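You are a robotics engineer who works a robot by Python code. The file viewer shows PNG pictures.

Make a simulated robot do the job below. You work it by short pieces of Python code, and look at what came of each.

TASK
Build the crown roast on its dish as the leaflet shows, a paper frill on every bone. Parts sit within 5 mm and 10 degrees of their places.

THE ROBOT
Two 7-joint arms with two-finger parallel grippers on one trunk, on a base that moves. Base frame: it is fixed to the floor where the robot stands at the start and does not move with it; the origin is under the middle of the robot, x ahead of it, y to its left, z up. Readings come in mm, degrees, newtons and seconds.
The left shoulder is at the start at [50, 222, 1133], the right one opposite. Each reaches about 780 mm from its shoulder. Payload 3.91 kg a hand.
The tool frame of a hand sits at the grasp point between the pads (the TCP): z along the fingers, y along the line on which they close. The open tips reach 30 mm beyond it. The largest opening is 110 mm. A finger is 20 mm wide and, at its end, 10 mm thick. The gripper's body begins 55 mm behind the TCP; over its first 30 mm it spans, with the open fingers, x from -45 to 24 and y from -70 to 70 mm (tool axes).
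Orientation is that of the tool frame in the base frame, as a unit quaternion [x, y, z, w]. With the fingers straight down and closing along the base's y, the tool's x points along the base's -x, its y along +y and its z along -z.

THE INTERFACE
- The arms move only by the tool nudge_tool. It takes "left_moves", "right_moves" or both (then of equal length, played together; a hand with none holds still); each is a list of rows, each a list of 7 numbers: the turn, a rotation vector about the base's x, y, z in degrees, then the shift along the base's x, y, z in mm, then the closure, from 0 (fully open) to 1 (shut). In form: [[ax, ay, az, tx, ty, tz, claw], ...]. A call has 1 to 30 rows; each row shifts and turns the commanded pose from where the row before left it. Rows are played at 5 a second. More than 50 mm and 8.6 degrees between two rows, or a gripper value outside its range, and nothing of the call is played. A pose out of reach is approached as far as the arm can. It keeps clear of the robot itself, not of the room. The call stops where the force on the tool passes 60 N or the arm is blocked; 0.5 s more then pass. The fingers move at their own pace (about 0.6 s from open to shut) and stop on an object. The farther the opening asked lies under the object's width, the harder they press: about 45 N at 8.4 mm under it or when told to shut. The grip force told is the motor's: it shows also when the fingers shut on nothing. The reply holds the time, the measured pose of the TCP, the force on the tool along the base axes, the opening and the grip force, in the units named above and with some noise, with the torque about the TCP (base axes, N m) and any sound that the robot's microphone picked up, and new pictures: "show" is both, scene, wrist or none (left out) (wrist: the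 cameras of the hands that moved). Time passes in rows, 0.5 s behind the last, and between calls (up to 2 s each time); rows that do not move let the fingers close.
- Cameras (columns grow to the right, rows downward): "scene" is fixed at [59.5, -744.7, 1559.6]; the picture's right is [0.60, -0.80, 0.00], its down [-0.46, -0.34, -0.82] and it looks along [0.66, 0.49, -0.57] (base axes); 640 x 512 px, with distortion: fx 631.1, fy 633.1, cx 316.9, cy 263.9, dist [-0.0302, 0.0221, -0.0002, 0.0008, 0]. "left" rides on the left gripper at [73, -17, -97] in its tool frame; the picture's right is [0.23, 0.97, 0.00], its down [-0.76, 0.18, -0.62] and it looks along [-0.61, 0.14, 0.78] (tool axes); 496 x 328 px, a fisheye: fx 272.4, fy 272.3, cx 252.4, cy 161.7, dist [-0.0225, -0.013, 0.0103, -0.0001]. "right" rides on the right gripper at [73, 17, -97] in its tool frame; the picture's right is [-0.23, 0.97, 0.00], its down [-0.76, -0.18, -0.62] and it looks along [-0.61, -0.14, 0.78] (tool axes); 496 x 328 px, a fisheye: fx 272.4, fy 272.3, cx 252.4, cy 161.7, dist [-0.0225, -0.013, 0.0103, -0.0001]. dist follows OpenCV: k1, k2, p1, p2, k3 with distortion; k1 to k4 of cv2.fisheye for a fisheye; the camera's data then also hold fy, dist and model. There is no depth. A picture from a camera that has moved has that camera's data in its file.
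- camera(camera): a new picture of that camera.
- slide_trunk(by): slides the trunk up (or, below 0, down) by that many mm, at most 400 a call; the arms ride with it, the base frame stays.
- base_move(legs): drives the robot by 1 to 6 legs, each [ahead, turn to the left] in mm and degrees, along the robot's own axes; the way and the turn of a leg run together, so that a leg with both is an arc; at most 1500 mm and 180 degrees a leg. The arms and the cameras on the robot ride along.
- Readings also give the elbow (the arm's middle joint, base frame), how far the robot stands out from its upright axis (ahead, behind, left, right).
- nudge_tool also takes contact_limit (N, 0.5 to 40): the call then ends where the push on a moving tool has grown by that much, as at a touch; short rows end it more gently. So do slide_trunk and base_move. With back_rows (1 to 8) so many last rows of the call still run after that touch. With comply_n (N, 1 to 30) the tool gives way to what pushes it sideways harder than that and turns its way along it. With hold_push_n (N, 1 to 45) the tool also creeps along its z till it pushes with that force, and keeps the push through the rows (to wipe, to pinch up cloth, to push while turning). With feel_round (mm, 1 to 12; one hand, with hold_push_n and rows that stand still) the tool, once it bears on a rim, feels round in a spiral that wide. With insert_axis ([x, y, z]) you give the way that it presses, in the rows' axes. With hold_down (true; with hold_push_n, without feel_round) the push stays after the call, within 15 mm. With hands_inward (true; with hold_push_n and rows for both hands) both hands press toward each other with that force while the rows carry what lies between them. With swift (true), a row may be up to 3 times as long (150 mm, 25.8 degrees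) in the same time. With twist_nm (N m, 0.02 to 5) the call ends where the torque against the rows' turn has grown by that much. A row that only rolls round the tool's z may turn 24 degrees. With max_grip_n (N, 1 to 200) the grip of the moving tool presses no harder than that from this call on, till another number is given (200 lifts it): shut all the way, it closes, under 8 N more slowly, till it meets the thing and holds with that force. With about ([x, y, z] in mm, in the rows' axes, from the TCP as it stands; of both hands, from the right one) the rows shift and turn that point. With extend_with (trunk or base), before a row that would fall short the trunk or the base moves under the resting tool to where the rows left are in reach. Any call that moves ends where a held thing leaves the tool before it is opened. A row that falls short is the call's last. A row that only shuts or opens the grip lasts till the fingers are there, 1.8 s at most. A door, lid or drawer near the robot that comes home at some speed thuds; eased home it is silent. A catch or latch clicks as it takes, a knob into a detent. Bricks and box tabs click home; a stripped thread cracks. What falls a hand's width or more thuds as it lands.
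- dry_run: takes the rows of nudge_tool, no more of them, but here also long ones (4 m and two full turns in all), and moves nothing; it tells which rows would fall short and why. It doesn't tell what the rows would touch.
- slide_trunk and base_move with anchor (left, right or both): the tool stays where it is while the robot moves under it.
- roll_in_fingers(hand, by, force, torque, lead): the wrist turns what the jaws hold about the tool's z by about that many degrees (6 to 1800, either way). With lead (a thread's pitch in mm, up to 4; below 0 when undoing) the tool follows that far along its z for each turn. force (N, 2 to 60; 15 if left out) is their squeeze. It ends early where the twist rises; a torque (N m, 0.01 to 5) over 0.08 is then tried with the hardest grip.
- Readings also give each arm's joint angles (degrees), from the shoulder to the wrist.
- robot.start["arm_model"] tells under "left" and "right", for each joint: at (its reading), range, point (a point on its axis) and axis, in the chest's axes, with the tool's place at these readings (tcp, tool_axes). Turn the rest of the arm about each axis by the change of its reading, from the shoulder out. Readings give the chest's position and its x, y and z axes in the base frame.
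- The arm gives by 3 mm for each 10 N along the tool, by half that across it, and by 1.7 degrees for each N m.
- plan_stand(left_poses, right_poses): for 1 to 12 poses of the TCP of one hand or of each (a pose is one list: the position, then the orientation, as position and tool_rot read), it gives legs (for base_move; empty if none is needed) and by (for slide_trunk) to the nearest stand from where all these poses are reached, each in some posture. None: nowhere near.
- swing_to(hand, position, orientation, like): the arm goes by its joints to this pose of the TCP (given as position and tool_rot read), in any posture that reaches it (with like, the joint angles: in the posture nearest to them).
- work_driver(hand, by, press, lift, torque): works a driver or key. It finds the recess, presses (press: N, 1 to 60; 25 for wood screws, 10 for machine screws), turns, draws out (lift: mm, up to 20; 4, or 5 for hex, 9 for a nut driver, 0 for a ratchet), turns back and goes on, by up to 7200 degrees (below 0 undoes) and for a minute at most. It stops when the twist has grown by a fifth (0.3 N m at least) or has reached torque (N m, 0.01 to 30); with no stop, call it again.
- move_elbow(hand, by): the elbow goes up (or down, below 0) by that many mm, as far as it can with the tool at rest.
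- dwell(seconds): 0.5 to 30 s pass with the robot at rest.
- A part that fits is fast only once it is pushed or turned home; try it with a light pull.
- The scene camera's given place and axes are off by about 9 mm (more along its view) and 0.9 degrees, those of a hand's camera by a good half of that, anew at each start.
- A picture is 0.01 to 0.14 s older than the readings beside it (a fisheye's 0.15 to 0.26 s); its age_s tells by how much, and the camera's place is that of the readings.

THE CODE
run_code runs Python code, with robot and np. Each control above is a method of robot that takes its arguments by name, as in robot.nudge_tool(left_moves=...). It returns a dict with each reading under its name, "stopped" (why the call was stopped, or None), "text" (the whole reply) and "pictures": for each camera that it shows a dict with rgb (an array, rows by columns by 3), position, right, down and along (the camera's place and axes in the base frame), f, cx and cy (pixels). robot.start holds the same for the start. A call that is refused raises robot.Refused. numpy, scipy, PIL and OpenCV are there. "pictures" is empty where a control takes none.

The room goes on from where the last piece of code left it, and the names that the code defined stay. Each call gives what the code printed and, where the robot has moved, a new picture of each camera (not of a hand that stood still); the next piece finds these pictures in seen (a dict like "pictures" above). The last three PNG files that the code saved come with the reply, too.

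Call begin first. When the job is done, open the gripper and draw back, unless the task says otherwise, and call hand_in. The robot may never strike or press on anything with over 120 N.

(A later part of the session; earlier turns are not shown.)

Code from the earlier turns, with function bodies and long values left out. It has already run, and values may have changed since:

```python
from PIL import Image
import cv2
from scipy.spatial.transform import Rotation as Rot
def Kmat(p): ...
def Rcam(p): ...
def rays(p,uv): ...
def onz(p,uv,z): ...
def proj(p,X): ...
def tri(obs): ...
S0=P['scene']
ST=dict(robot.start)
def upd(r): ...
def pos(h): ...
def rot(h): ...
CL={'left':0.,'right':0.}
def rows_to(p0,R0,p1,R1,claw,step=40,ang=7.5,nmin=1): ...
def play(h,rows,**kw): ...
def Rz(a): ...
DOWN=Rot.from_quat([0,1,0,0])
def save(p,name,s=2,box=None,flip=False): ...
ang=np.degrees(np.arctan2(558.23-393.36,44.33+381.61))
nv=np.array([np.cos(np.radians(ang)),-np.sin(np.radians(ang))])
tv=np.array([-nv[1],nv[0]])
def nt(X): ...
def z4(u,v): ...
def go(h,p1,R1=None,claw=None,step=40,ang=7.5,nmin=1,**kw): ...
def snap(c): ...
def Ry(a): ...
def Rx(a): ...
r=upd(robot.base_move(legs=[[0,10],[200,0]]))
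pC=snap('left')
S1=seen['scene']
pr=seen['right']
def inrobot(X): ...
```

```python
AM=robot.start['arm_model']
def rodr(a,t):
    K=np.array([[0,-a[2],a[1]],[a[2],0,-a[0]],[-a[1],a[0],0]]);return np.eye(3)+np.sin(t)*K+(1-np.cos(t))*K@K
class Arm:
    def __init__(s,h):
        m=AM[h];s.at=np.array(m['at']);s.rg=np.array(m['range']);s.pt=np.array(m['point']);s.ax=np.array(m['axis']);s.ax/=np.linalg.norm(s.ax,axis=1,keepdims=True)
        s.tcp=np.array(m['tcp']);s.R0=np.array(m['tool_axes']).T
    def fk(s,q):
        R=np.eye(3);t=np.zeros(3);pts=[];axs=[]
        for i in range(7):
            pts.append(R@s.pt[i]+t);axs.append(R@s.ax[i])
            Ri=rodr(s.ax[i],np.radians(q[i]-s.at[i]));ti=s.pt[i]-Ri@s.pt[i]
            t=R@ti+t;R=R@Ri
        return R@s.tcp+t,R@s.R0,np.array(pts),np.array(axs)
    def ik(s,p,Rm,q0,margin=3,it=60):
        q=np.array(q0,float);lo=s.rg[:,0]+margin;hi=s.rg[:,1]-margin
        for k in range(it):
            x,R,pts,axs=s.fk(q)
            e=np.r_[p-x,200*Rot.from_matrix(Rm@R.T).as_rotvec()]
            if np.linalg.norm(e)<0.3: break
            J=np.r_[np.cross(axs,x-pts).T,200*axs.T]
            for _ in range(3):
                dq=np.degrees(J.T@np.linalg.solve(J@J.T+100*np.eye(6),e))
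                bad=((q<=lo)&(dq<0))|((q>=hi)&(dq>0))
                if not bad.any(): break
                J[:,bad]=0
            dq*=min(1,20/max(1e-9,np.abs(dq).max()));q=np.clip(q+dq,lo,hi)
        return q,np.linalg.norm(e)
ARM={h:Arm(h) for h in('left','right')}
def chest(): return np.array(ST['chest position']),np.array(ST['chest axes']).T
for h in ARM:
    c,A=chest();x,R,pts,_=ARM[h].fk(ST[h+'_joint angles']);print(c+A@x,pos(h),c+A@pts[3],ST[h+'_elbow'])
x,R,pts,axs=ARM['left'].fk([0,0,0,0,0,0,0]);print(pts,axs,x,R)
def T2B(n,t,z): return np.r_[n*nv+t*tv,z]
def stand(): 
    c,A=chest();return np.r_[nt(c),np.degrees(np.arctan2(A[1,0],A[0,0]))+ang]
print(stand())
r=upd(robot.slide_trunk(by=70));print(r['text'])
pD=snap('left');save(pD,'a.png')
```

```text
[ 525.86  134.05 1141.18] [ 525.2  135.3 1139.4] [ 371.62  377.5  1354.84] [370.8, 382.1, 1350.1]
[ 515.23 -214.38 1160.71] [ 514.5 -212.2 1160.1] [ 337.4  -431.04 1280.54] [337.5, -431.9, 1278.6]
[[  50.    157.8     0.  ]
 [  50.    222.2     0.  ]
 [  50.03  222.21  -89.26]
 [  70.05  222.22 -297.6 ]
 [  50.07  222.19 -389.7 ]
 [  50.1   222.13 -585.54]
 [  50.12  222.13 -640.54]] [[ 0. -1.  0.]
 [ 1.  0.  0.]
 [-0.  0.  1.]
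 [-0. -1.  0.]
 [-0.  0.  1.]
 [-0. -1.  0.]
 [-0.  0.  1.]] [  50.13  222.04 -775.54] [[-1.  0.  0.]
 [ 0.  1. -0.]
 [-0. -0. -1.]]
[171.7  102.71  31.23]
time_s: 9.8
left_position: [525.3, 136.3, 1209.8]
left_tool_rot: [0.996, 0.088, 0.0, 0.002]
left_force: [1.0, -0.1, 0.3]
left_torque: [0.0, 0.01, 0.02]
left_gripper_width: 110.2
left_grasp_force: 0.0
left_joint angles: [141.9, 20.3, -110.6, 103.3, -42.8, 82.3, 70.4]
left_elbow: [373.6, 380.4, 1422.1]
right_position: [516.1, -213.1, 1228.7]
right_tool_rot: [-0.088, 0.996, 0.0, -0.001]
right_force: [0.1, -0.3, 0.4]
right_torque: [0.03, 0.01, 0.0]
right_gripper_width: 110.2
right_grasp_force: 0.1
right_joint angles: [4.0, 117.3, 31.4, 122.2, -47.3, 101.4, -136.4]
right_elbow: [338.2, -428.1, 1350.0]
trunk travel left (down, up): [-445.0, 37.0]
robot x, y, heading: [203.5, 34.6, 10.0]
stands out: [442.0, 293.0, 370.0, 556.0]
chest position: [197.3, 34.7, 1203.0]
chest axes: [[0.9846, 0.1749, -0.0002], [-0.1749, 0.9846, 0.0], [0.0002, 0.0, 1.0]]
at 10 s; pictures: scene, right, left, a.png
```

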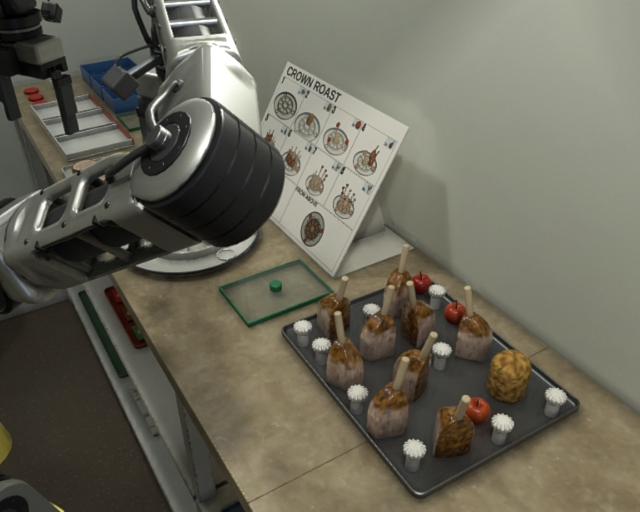

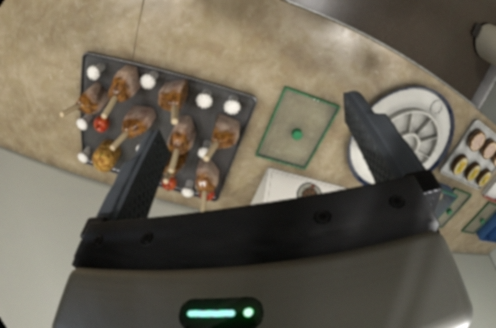

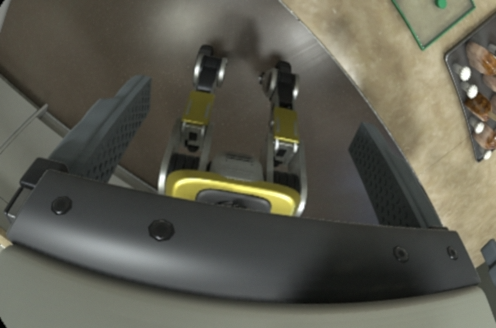

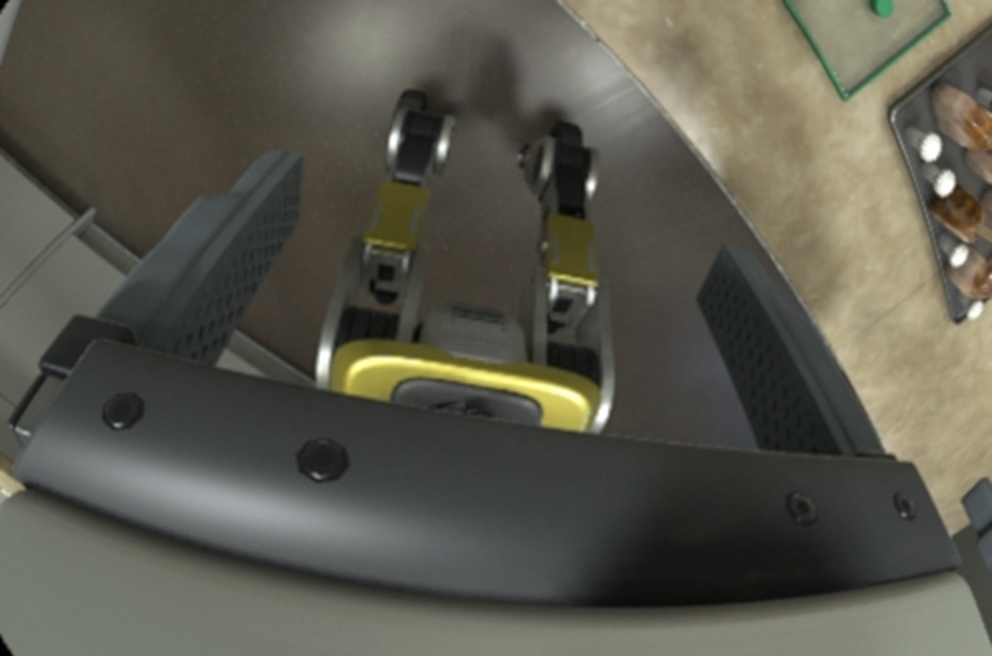

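```python
def drive_to(n,t,phi,back=False):
    s=stand();d=np.array([n,t])-s[:2];L=np.linalg.norm(d);legs=[]
    w=lambda a:(a+180)%360-180
    if L>8:
        b=np.degrees(np.arctan2(d[1],d[0]))
        if back: b=w(b+180);L=-L
        if abs(w(b-s[2]))>0.5: legs.append([0,float(w(b-s[2]))])
        legs.append([float(L),0])
        if abs(w(phi-b))>0.5: legs.append([0,float(w(phi-b))])
    else: legs=[[0,float(w(phi-s[2]))]]
    r=upd(robot.base_move(legs=legs));print('legs',np.array(legs).tolist(),'stand',stand());return r
# tool orientation from table-frame terms: yaw = direction (deg, table frame) in which the camera looks; tilt of z toward direction tdir
def TR(yaw,tilt=0,tdir=None):
    if tdir is None: tdir=yaw
    a=np.radians(tdir-ang);axis=np.array([np.sin(a),-np.cos(a),0])
    return Rot.from_rotvec(axis*np.radians(tilt))*Rz(yaw-ang)*DOWN
print(TR(0,30).apply([0,0,1]),nv)
r=play('left',[[0,0,-20,0,0,0,0]]*9)
r=drive_to(235,170,-30)
print(r['text'])
```

```text
[ 0.47 -0.18 -0.87] [ 0.93 -0.36]
STOPPED: stopped in leg 2: the robot was blocked (the scanner: something stands in the base's way); the commanded pose is now the measured one
legs [[0.0, 14.994313442889705], [92.09093564315036, 0.0], [0.0, -76.22146261492463]] stand [210.94 144.27  46.05]
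time_s: 17.2
left_position: [540.9, 239.4, 1210.0]
left_tool_rot: [-0.214, 0.977, 0.002, -0.001]
left_force: [-0.2, 0.5, 0.3]
left_torque: [-0.02, -0.02, 0.0]
left_gripper_width: 110.2
left_grasp_force: 0.0
left_joint angles: [117.0, 22.8, -82.0, 103.1, -60.9, 101.4, -95.1]
left_elbow: [388.0, 472.9, 1332.5]
right_position: [618.9, -101.7, 1228.5]
right_tool_rot: [-0.215, 0.977, 0.0, -0.001]
right_force: [-0.2, 0.0, 0.1]
right_torque: [-0.01, -0.02, -0.01]
right_gripper_width: 110.2
right_grasp_force: 0.1
right_joint angles: [4.0, 117.3, 31.4, 122.2, -47.3, 101.4, -136.4]
right_elbow: [501.5, -356.5, 1349.3]
trunk travel left (down, up): [-445.0, 38.0]
robot x, y, heading: [251.7, 56.8, 25.2]
stands out: [387.0, 293.0, 376.0, 556.0]
chest position: [248.8, 58.4, 1203.4]
chest axes: [[0.9071, 0.4209, 0.0], [-0.4209, 0.9071, 0.0], [0.0, 0.0, 1.0]]
stops so far: 1
stopped in leg 2: the robot was blocked (the scanner: something stands in the base's way); the commanded pose is now the measured one
at 17 s; pictures: scene, right, left
```

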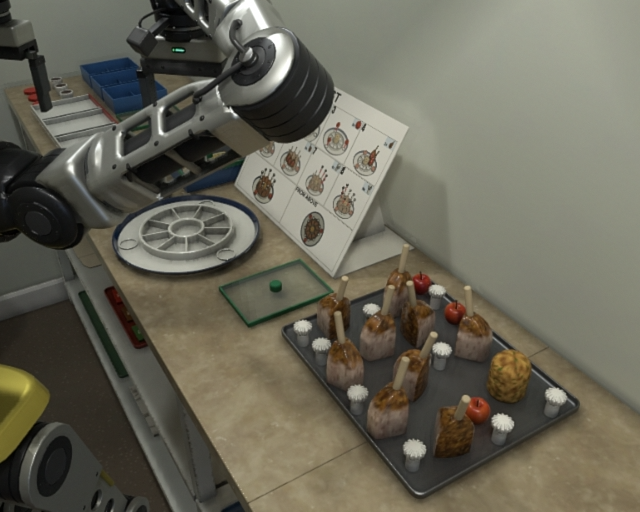

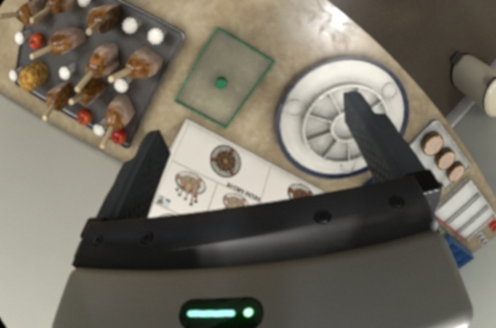

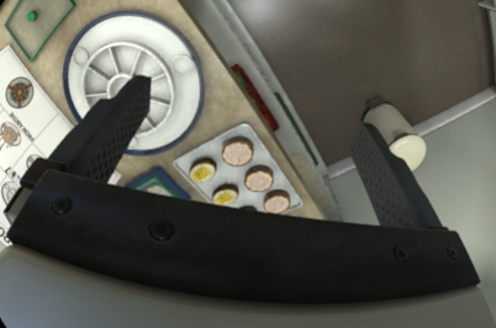

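```python
r=upd(robot.base_move(legs=[[-15,0],[0,-66]]));print(stand())
R1=TR(0,50)
for n in (600,650,700):
    print(robot.dry_run(left_moves=rows_to(pos('left'),rot('left'),T2B(n,320,1080),R1,0))['text'])
print(nt(pos('left')),nt(pos('right')))
```

```text
[201.24 133.33 -19.43]
left hand would fall short: row 5, 6, 7, 8 (row 5: joint 4 at its end (1 is at the shoulder); short by 15.0 mm and 3.0 degrees; the last pose is in reach with the trunk moved by -200.0 mm; with extend_with the robot looks for a place from which the rows are in reach)
left hand would fall short: row 6, 7, 8 (row 6: joint 4 at its end (1 is at the shoulder); short by 20.0 mm and 4.0 degrees; the last pose is in reach with the trunk moved by -150.0 mm; with extend_with the robot looks for a place from which the rows are in reach)
every row is in reach
[537.19  59.63] [ 354.66 -237.27]
at 21 s; pictures: scene, right, left
```

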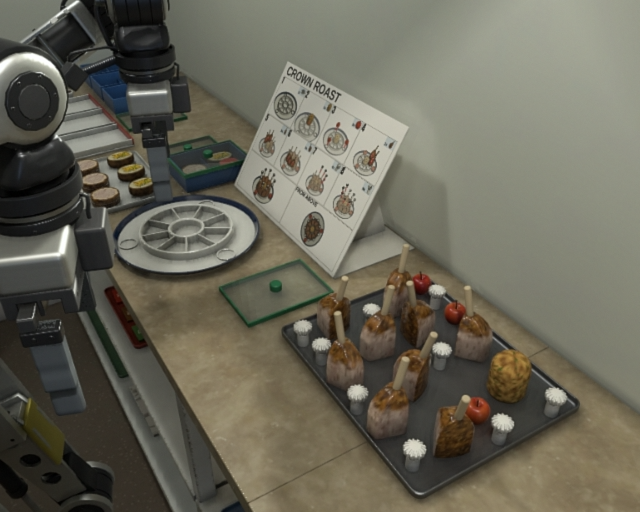

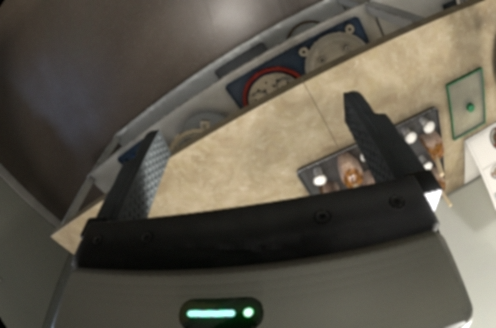

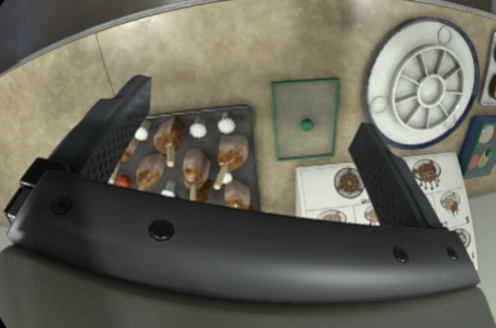

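```python
r=go('left',T2B(760,330,1100),TR(0,40))
p=snap('left');save(p,'a.png',3,flip=True);V=[p]
print(r['text'])
for uv in [(288,62),(408,127),(235,185),(334,277)]: print([nt(onz(S0,uv,z)) for z in (850,1100,1130)])
```

```text
time_s: 23.4
left_position: [824.8, 35.5, 1101.1]
left_tool_rot: [0.171, 0.924, -0.063, 0.336]
left_force: [-1.0, -0.4, -0.6]
left_torque: [0.0, 0.01, 0.01]
left_gripper_width: 110.2
left_grasp_force: 0.0
left_joint angles: [101.3, 79.6, -93.1, 122.5, -119.7, 77.4, -115.1]
left_elbow: [660.7, 359.3, 1217.1]
right_position: [244.7, -349.5, 1229.9]
right_tool_rot: [0.347, 0.938, 0.0, 0.0]
right_force: [0.3, 0.1, -0.2]
right_torque: [-0.01, 0.01, -0.01]
right_gripper_width: 110.2
right_grasp_force: 0.0
right_joint angles: [3.9, 117.3, 31.4, 122.2, -47.4, 101.3, -136.4]
right_elbow: [-37.8, -353.2, 1349.9]
left joints allow a turn about the tool's z of: [60.0, -290.0]
trunk travel left (down, up): [-445.0, 38.0]
robot x, y, heading: [240.2, 54.7, -40.5]
stands out: [506.0, 293.0, 574.0, 556.0]
chest position: [235.6, 51.5, 1203.5]
chest axes: [[0.7592, -0.6509, 0.0], [0.6509, 0.7592, 0.0001], [0.0, -0.0001, 1.0]]
stops so far: 1
[array([1449.74, 1322.49]), array([1053.23,  619.45]), array([1005.65,  535.09])]
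[array([1442.48,  624.32]), array([1048.54,  167.26]), array([1001.26,  112.41])]
[array([870.98, 569.31]), array([678.38, 131.62]), array([655.27,  79.1 ])]
[array([867.44, 133.09]), array([ 676.09, -150.91]), array([ 653.12, -184.99])]
at 24 s; pictures: scene, left, a.png
```

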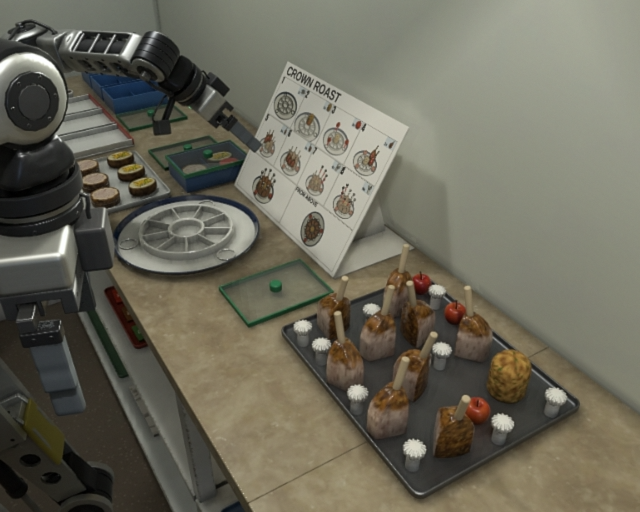

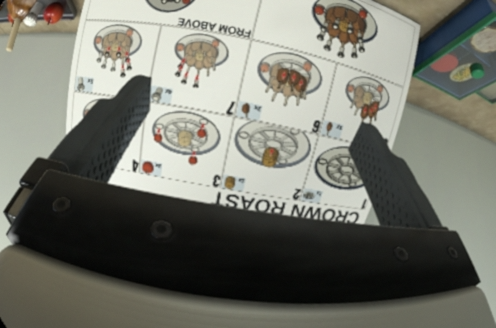

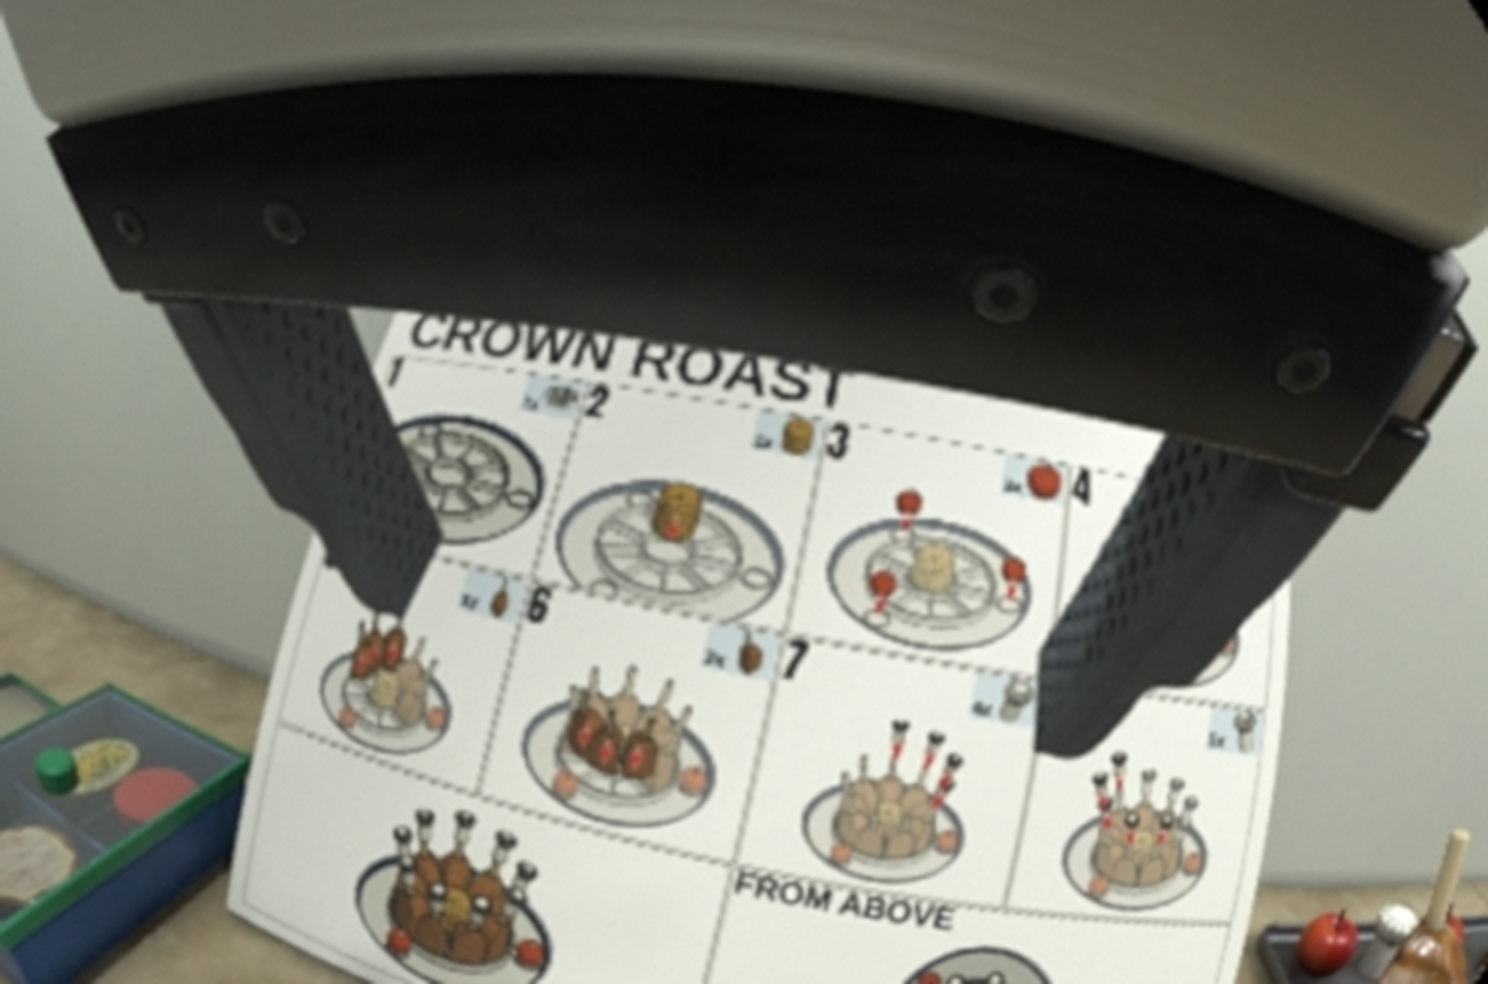

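```python
def warp(p,O,U,Vv,w,h,s):
    gx,gy=np.meshgrid(np.arange(int(w*s))/s,np.arange(int(h*s))/s)
    X=O+gx[...,None]*U+gy[...,None]*Vv
    uv=proj(p,X.reshape(-1,3)).reshape(*gx.shape,2).astype(np.float32)
    return cv2.remap(p['rgb'],uv[...,0],uv[...,1],cv2.INTER_CUBIC)
O=T2B(1019,569,1120);U=T2B(0,-1,0);Vd=T2B(-150,0,-270);Vd/=np.linalg.norm(Vd)
ims=[]
for i,(n,t,z) in enumerate([(885,440,1080),(885,215,1080),(815,215,990),(815,440,990)]):
    Rr=TR(0,40)
    print(robot.dry_run(left_moves=rows_to(pos('left'),rot('left'),T2B(n,t,z),Rr,0))['text'])
    r=go('left',T2B(n,t,z),Rr);p=snap('left');V.append(p)
    ims.append(warp(p,O,U,Vd,436,310,4.5))
r=go('left',T2B(760,330,1100))
Image.fromarray(ims[0][100:1000,:1100]).save('a.png');Image.fromarray(ims[1][100:1000,860:]).save('b.png')
Image.fromarray(np.hstack([ims[3][850:,:980],ims[2][850:,980:]])).save('c.png')
```

```text
every row is in reach
every row is in reach
every row is in reach
every row is in reach
at 33 s; pictures: scene, left, a.png, b.png, c.png
```

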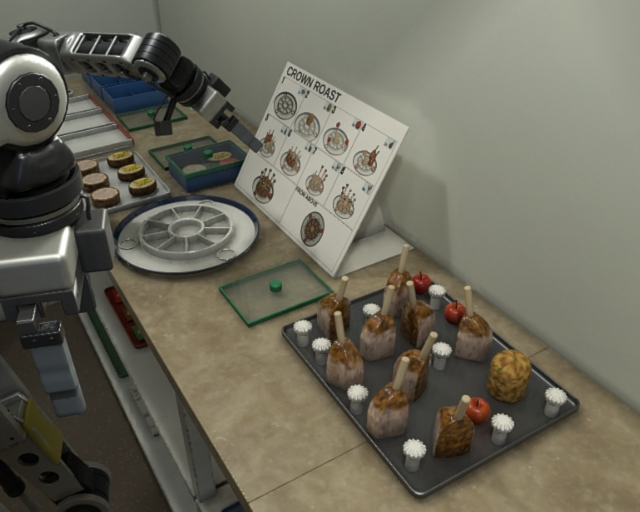

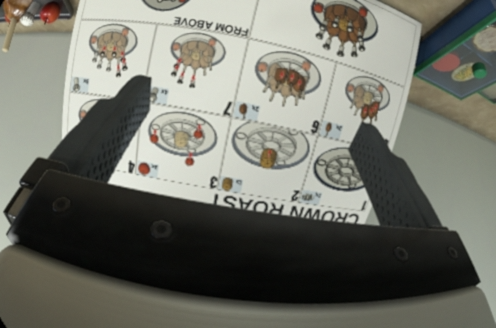

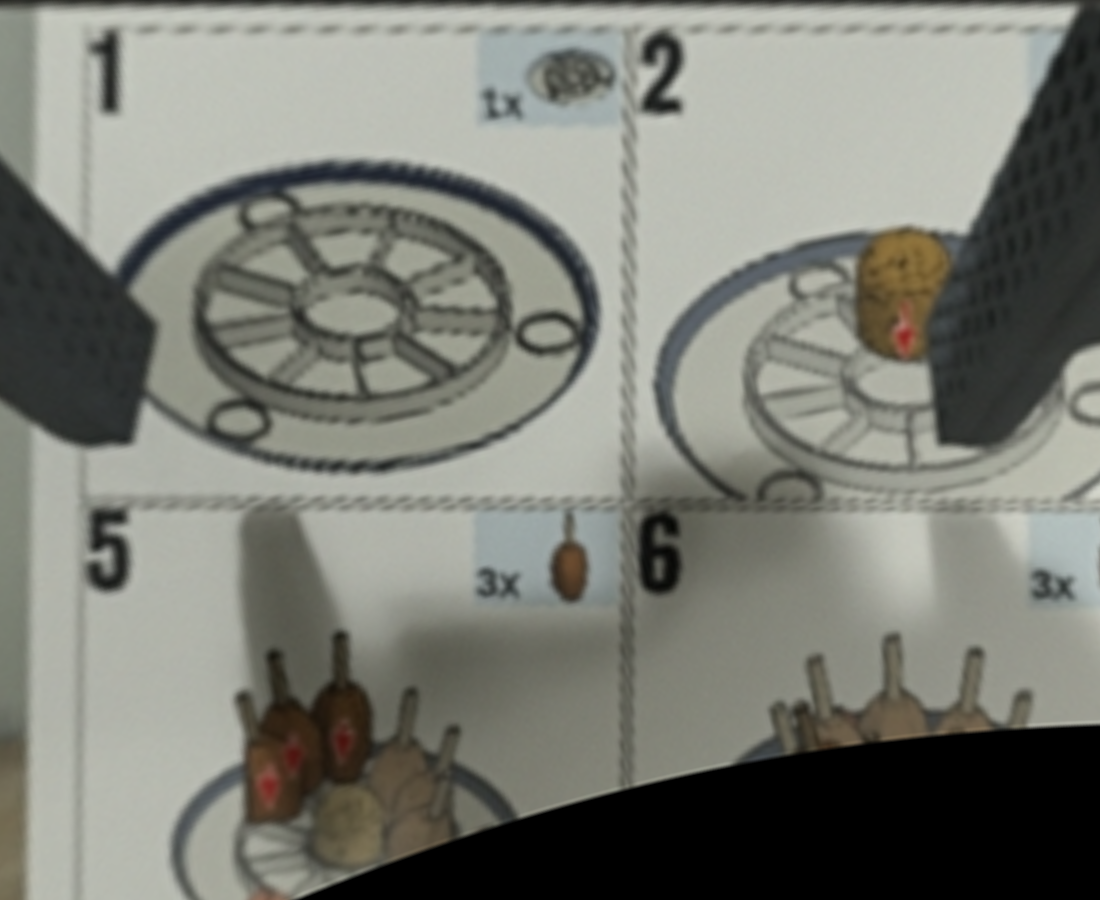

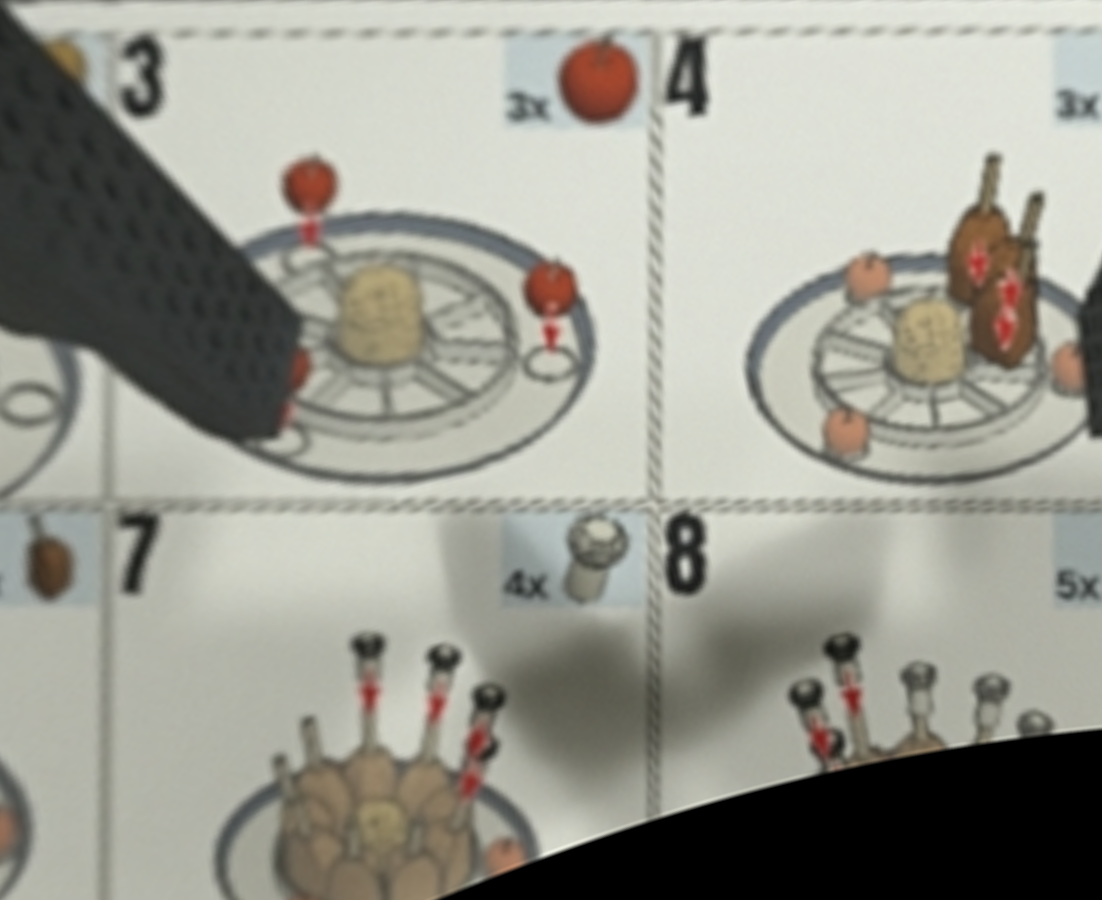

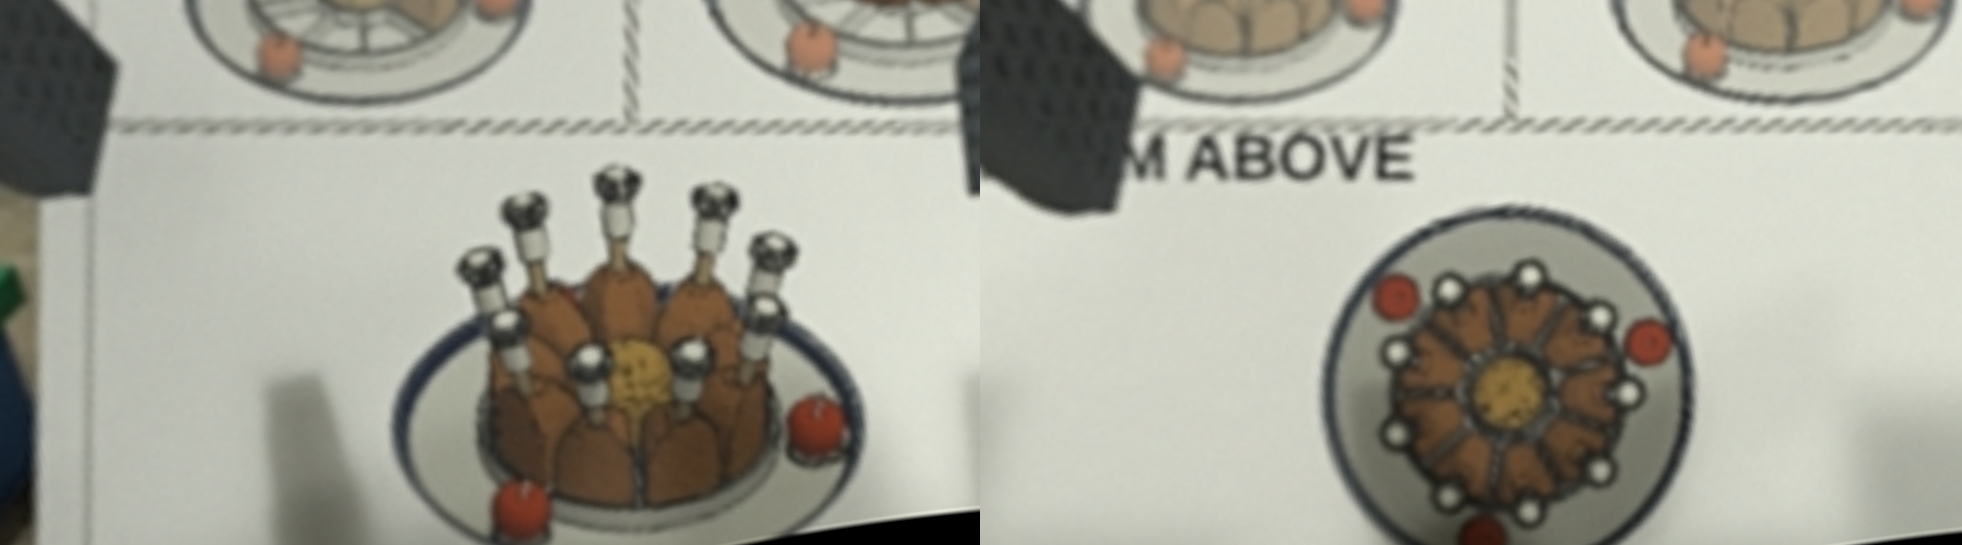

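```python
def snap(c='left',wait=0.6):
    if wait: upd(robot.dwell(seconds=wait))
    r=upd(robot.camera(camera=c)); p=dict(r['pictures'][c])
    if c!='scene': p['tp']=pos(c);p['tR']=rot(c).as_matrix()
    return p
r=robot.camera(camera='left');print(r['text'])
def chk(h,p1,R1):
    t=robot.dry_run(**{h+'_moves':rows_to(pos(h),rot(h),p1,R1,CL[h],step=80,ang=15)})['text']
    if 'every row is in reach' not in t: print('DRY:',t);return False
    return True
def viewpose(X,R,d=200,a=20,b=0):
    # tool position so that X lies d from the camera, a degrees from the tool's z
    dirt=np.array([-np.sin(np.radians(a)),np.sin(np.radians(b))+0.09,np.cos(np.radians(a))]);dirt/=np.linalg.norm(dirt)
    return np.array(X)-R.apply(np.array([73,-17,-97])+d*dirt)
DC=T2B(695,445,860)
CAL=[]
for yaw,tilt,td,d in [(0,0,0,330),(0,15,0,260),(45,10,45,280),(90,0,0,300),(135,0,0,280),(170,10,0,300)]:
    R=TR(yaw,tilt,td);p1=viewpose(DC,R,d,18)
    if chk('left',p1,R):
        r=go('left',p1,R);p=snap();CAL.append(p);print(yaw,nt(pos('left')),pos('left')[2],ST['left_joint angles'],p['tR'].T@(p['position']-p['tp']),Rot.from_matrix(p['tR'].T@Rcam(p)).as_rotvec(degrees=True))
def sheet(ps,name,cols=3,s=1):
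    ims=[p['rgb'] if isinstance(p,dict) else p for p in ps]
    while len(ims)%cols: ims.append(np.zeros_like(ims[0]))
    im=Image.fromarray(np.vstack([np.hstack(ims[i:i+cols]) for i in range(0,len(ims),cols)]))
    if s!=1: im=im.resize((int(im.width*s),int(im.height*s)),Image.LANCZOS)
    im.save(name)
sheet(CAL,'a.png')
```

```text
taken
0 [666.77 433.52] 1076.2 [90.3, 89.7, -78.3, 110.3, -85.7, 101.6, -139.7] [ 71.88 -17.96 -97.32] [-32.54 -25.82  73.91]
0 [648.45 437.9 ] 1002.1 [81.8, 102.9, -86.0, 126.3, -101.1, 74.8, -135.1] [ 72.33 -16.59 -96.96] [-32.36 -25.76  73.73]
45 [671.45 410.34] 1023.0 [81.7, 87.7, -80.4, 118.9, -99.7, 92.4, -84.8] [ 73.19 -17.15 -97.56] [-32.54 -25.76  73.73]
90 [703.49 425.64] 1048.0 [82.4, 83.9, -75.5, 102.7, -89.3, 96.7, -51.9] [ 73.69 -18.34 -98.17] [-32.46 -25.97  73.77]
135 [711.47 441.6 ] 1027.3 [78.6, 84.6, -75.2, 100.1, -90.5, 93.5, -10.1] [ 73.79 -16.82 -98.06] [-32.54 -25.84  73.91]
170 [683.43 450.58] 1047.8 [77.9, 95.8, -72.7, 113.7, -92.7, 86.5, 27.3] [ 73.24 -18.34 -97.09] [-32.45 -25.84  73.82]
at 46 s; pictures: scene, left, a.png
```

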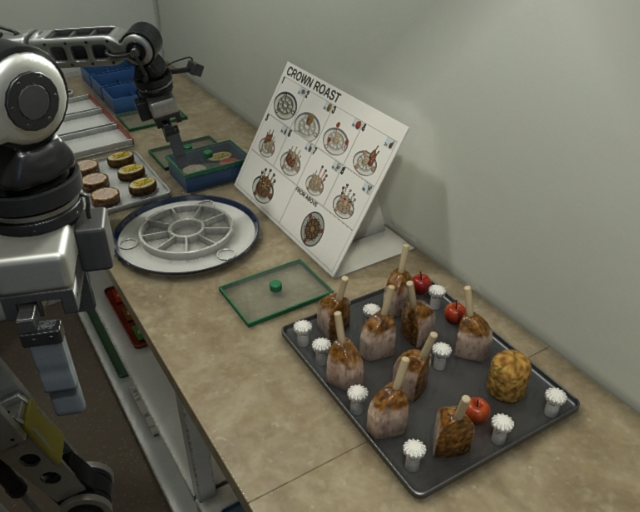

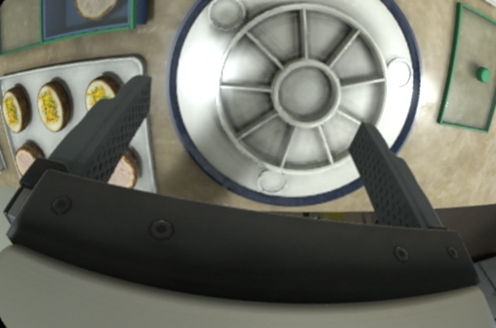

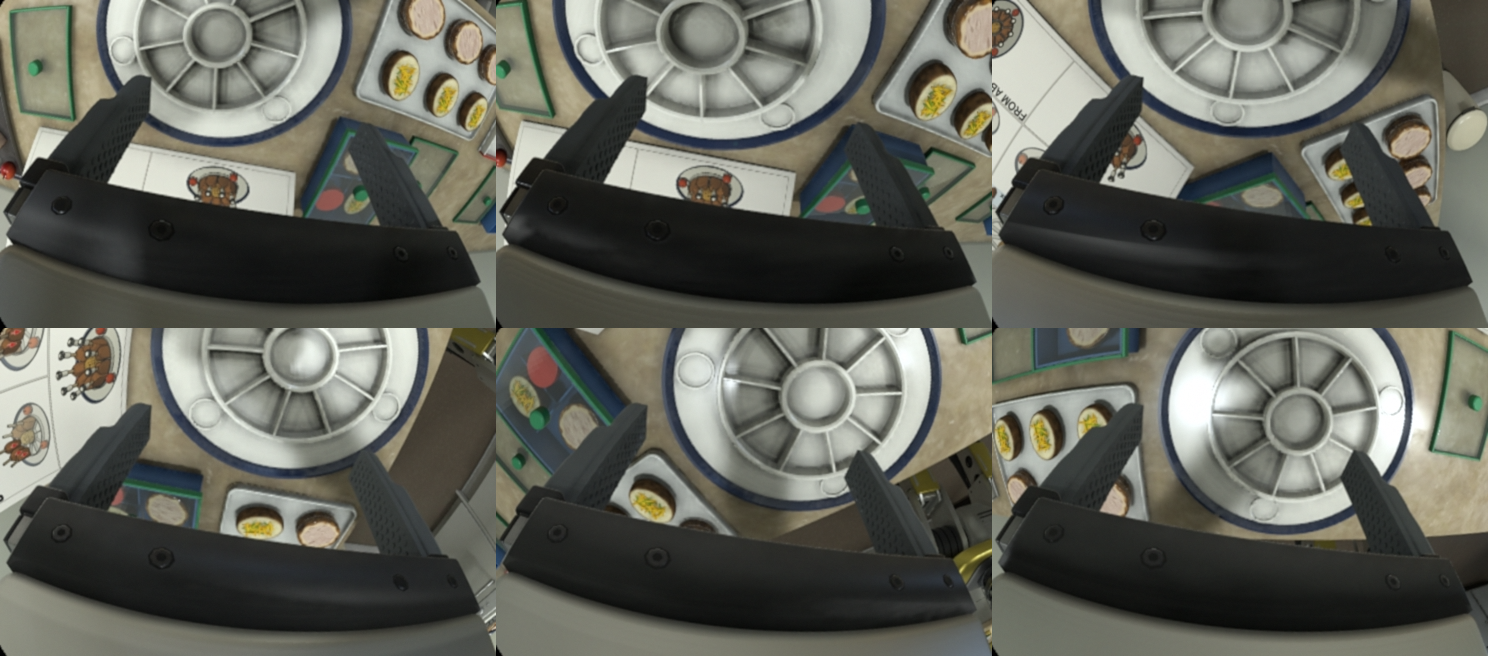

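```python
L=[];g0=None
for i in range(10):
    r=upd(robot.dwell(seconds=0.5));p=robot.camera(camera='left')['pictures']['left']
    g=cv2.cvtColor(p['rgb'],cv2.COLOR_RGB2GRAY).astype(np.float32)[20:150,230:350]
    if g0 is None: g0=g
    W=np.eye(2,3,dtype=np.float32);cv2.findTransformECC(g0,g,W,cv2.MOTION_TRANSLATION)
    print(r['time_s'],r['left_position'],r['left_tool_rot'],p['position'],np.round(p['along'],4).tolist(),r['chest position'],W[:,2],proj(p,T2B(665,415,865))[0],r['left_force'])
```

```text
46.5 [800.0, 173.4, 1047.8] [0.959, -0.269, 0.085, 0.009] [ 855.8  157.6 1156.3] [-0.4591, 0.1434, -0.8768] [234.1, 53.5, 1203.3] [ 0. -0.] [283.48  96.75] [-0.2, 0.7, -0.3]
47.0 [800.0, 173.4, 1047.9] [0.959, -0.269, 0.085, 0.009] [ 855.8  157.5 1156.3] [-0.459, 0.1434, -0.8768] [234.2, 53.5, 1203.3] [-0.05 -0.  ] [283.4  96.8] [-0.5, -0.4, 0.4]
47.5 [800.0, 173.4, 1047.9] [0.959, -0.269, 0.085, 0.009] [ 855.8  157.5 1156.3] [-0.459, 0.1434, -0.8768] [234.2, 53.5, 1203.3] [-0.04  0.02] [283.4  96.8] [0.2, -0.1, 0.4]
48.0 [800.0, 173.4, 1047.9] [0.959, -0.269, 0.085, 0.009] [ 855.8  157.5 1156.3] [-0.459, 0.1434, -0.8768] [234.2, 53.5, 1203.3] [-0.06  0.03] [283.4  96.8] [0.0, -0.6, 0.1]
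48.5 [800.0, 173.4, 1047.9] [0.959, -0.269, 0.085, 0.009] [ 855.8  157.5 1156.3] [-0.459, 0.1434, -0.8769] [234.2, 53.5, 1203.3] [-0.04  0.01] [283.4   96.81] [0.1, 0.1, 0.6]
49.0 [800.0, 173.4, 1047.9] [0.959, -0.269, 0.085, 0.009] [ 855.8  157.6 1156.3] [-0.459, 0.1434, -0.8769] [234.2, 53.5, 1203.3] [-0.04  0.02] [283.48  96.79] [-0.1, 0.1, 0.1]
49.5 [800.0, 173.4, 1047.9] [0.959, -0.269, 0.085, 0.009] [ 855.8  157.5 1156.3] [-0.459, 0.1434, -0.8768] [234.2, 53.5, 1203.3] [-0.03  0.02] [283.39  96.8 ] [-0.6, -0.1, 0.6]
50.0 [800.0, 173.4, 1047.9] [0.959, -0.269, 0.085, 0.009] [ 855.8  157.5 1156.3] [-0.459, 0.1434, -0.8768] [234.2, 53.5, 1203.3] [-0.04  0.01] [283.39  96.8 ] [-0.3, -0.1, -0.5]
50.5 [800.0, 173.4, 1047.9] [0.959, -0.269, 0.085, 0.009] [ 855.8  157.5 1156.3] [-0.459, 0.1434, -0.8768] [234.2, 53.5, 1203.3] [-0.05  0.03] [283.4  96.8] [0.0, 0.7, -0.7]
51.1 [800.0, 173.4, 1047.9] [0.959, -0.269, 0.085, 0.009] [ 855.8  157.5 1156.3] [-0.459, 0.1434, -0.8768] [234.2, 53.5, 1203.3] [-0.05  0.  ] [283.4  96.8] [0.0, -0.1, -0.4]
at 51 s; pictures: scene
```

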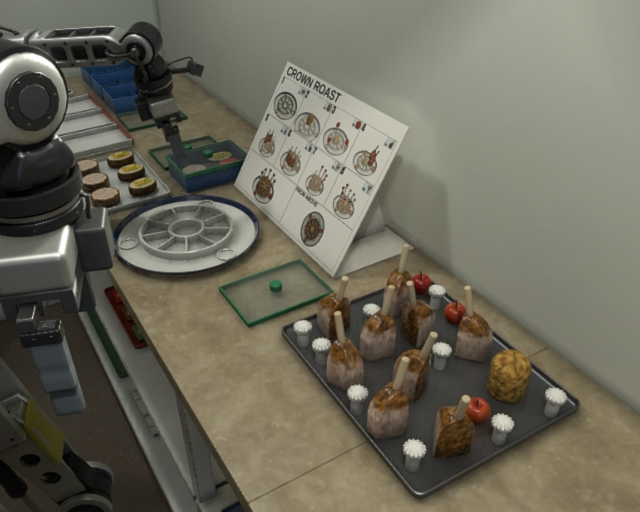

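```python
LC=T2B(944,351,985);LN=T2B(-0.874,0,0.486)
r=go('left',T2B(720,400,1120),TR(90,10,0))
LV=[]
for roll,tilt,td,d,off in [(150,65,0,290,0),(120,60,-15,220,0),(90,55,-25,280,0),(90,70,-5,210,-60),(60,45,-20,230,60),(30,45,0,300,0),(0,40,0,210,0),(0,55,20,280,0),(0,25,-30,270,0),(-30,45,-10,230,-60),(-45,60,15,280,0),(-60,50,10,220,0)]:
    R=TR(roll+td,tilt,td);p1=viewpose(LC+T2B(0,off,0),R,d,24)
    cl=min((p1+R.apply([0,y,30])-LC)@LN for y in(-65,65))
    if cl<45: print('near',cl);continue
    if chk('left',p1,R):
        r=go('left',p1,R);p=snap();LV.append(p);print(roll,round(cl),nt(pos('left')),pos('left')[2],ST['left_joint angles'])
sheet(LV,'a.png',4)
```

```text
150 137 [808.86 337.64] 1093.9 [64.4, 80.5, -69.3, 122.3, -158.5, 62.6, 48.3]
120 67 [858.75 360.28] 1048.2 [65.2, 81.0, -74.7, 104.2, -142.0, 33.9, -4.5]
90 129 [814.77 367.81] 1080.3 [70.3, 90.1, -73.9, 110.0, -112.2, 34.1, -64.1]
DRY: left hand would fall short: row 2 (row 2: joint 5 at its end (1 is at the shoulder); short by 34.0 mm and 8.0 degrees; another posture of the arm reaches the last pose; with extend_with the robot looks for a place from which the rows are in reach)
60 80 [857.65 421.3 ] 1058.2 [71.3, 83.3, -72.0, 92.5, -100.6, 45.3, -108.2]
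30 142 [793.87 319.3 ] 1085.8 [77.9, 75.2, -75.1, 117.4, -131.7, 73.2, -83.9]
0 64 [875.41 348.82] 1048.2 [79.4, 67.6, -78.1, 92.9, -123.5, 64.7, -129.8]
0 103 [803.37 291.98] 1040.6 [74.5, 60.2, -82.0, 114.3, -154.3, 91.6, -86.8]
DRY: left hand would fall short: row 4 (row 4: joint 7 at its end (1 is at the shoulder); short by 14.0 mm and 6.0 degrees; another posture of the arm reaches the last pose; with extend_with the robot looks for a place from which the rows are in reach)
-30 65 [852.35 313.09] 1052.6 [82.1, 70.6, -83.6, 101.7, -125.8, 56.9, -159.4]
-45 119 [790.64 332.63] 1035.6 [74.9, 71.1, -89.4, 120.9, -162.0, 81.9, -129.4]
-60 70 [857.84 350.17] 1041.5 [81.5, 69.6, -88.0, 103.3, -142.4, 66.2, -164.1]
at 75 s; pictures: scene, left, a.png
```

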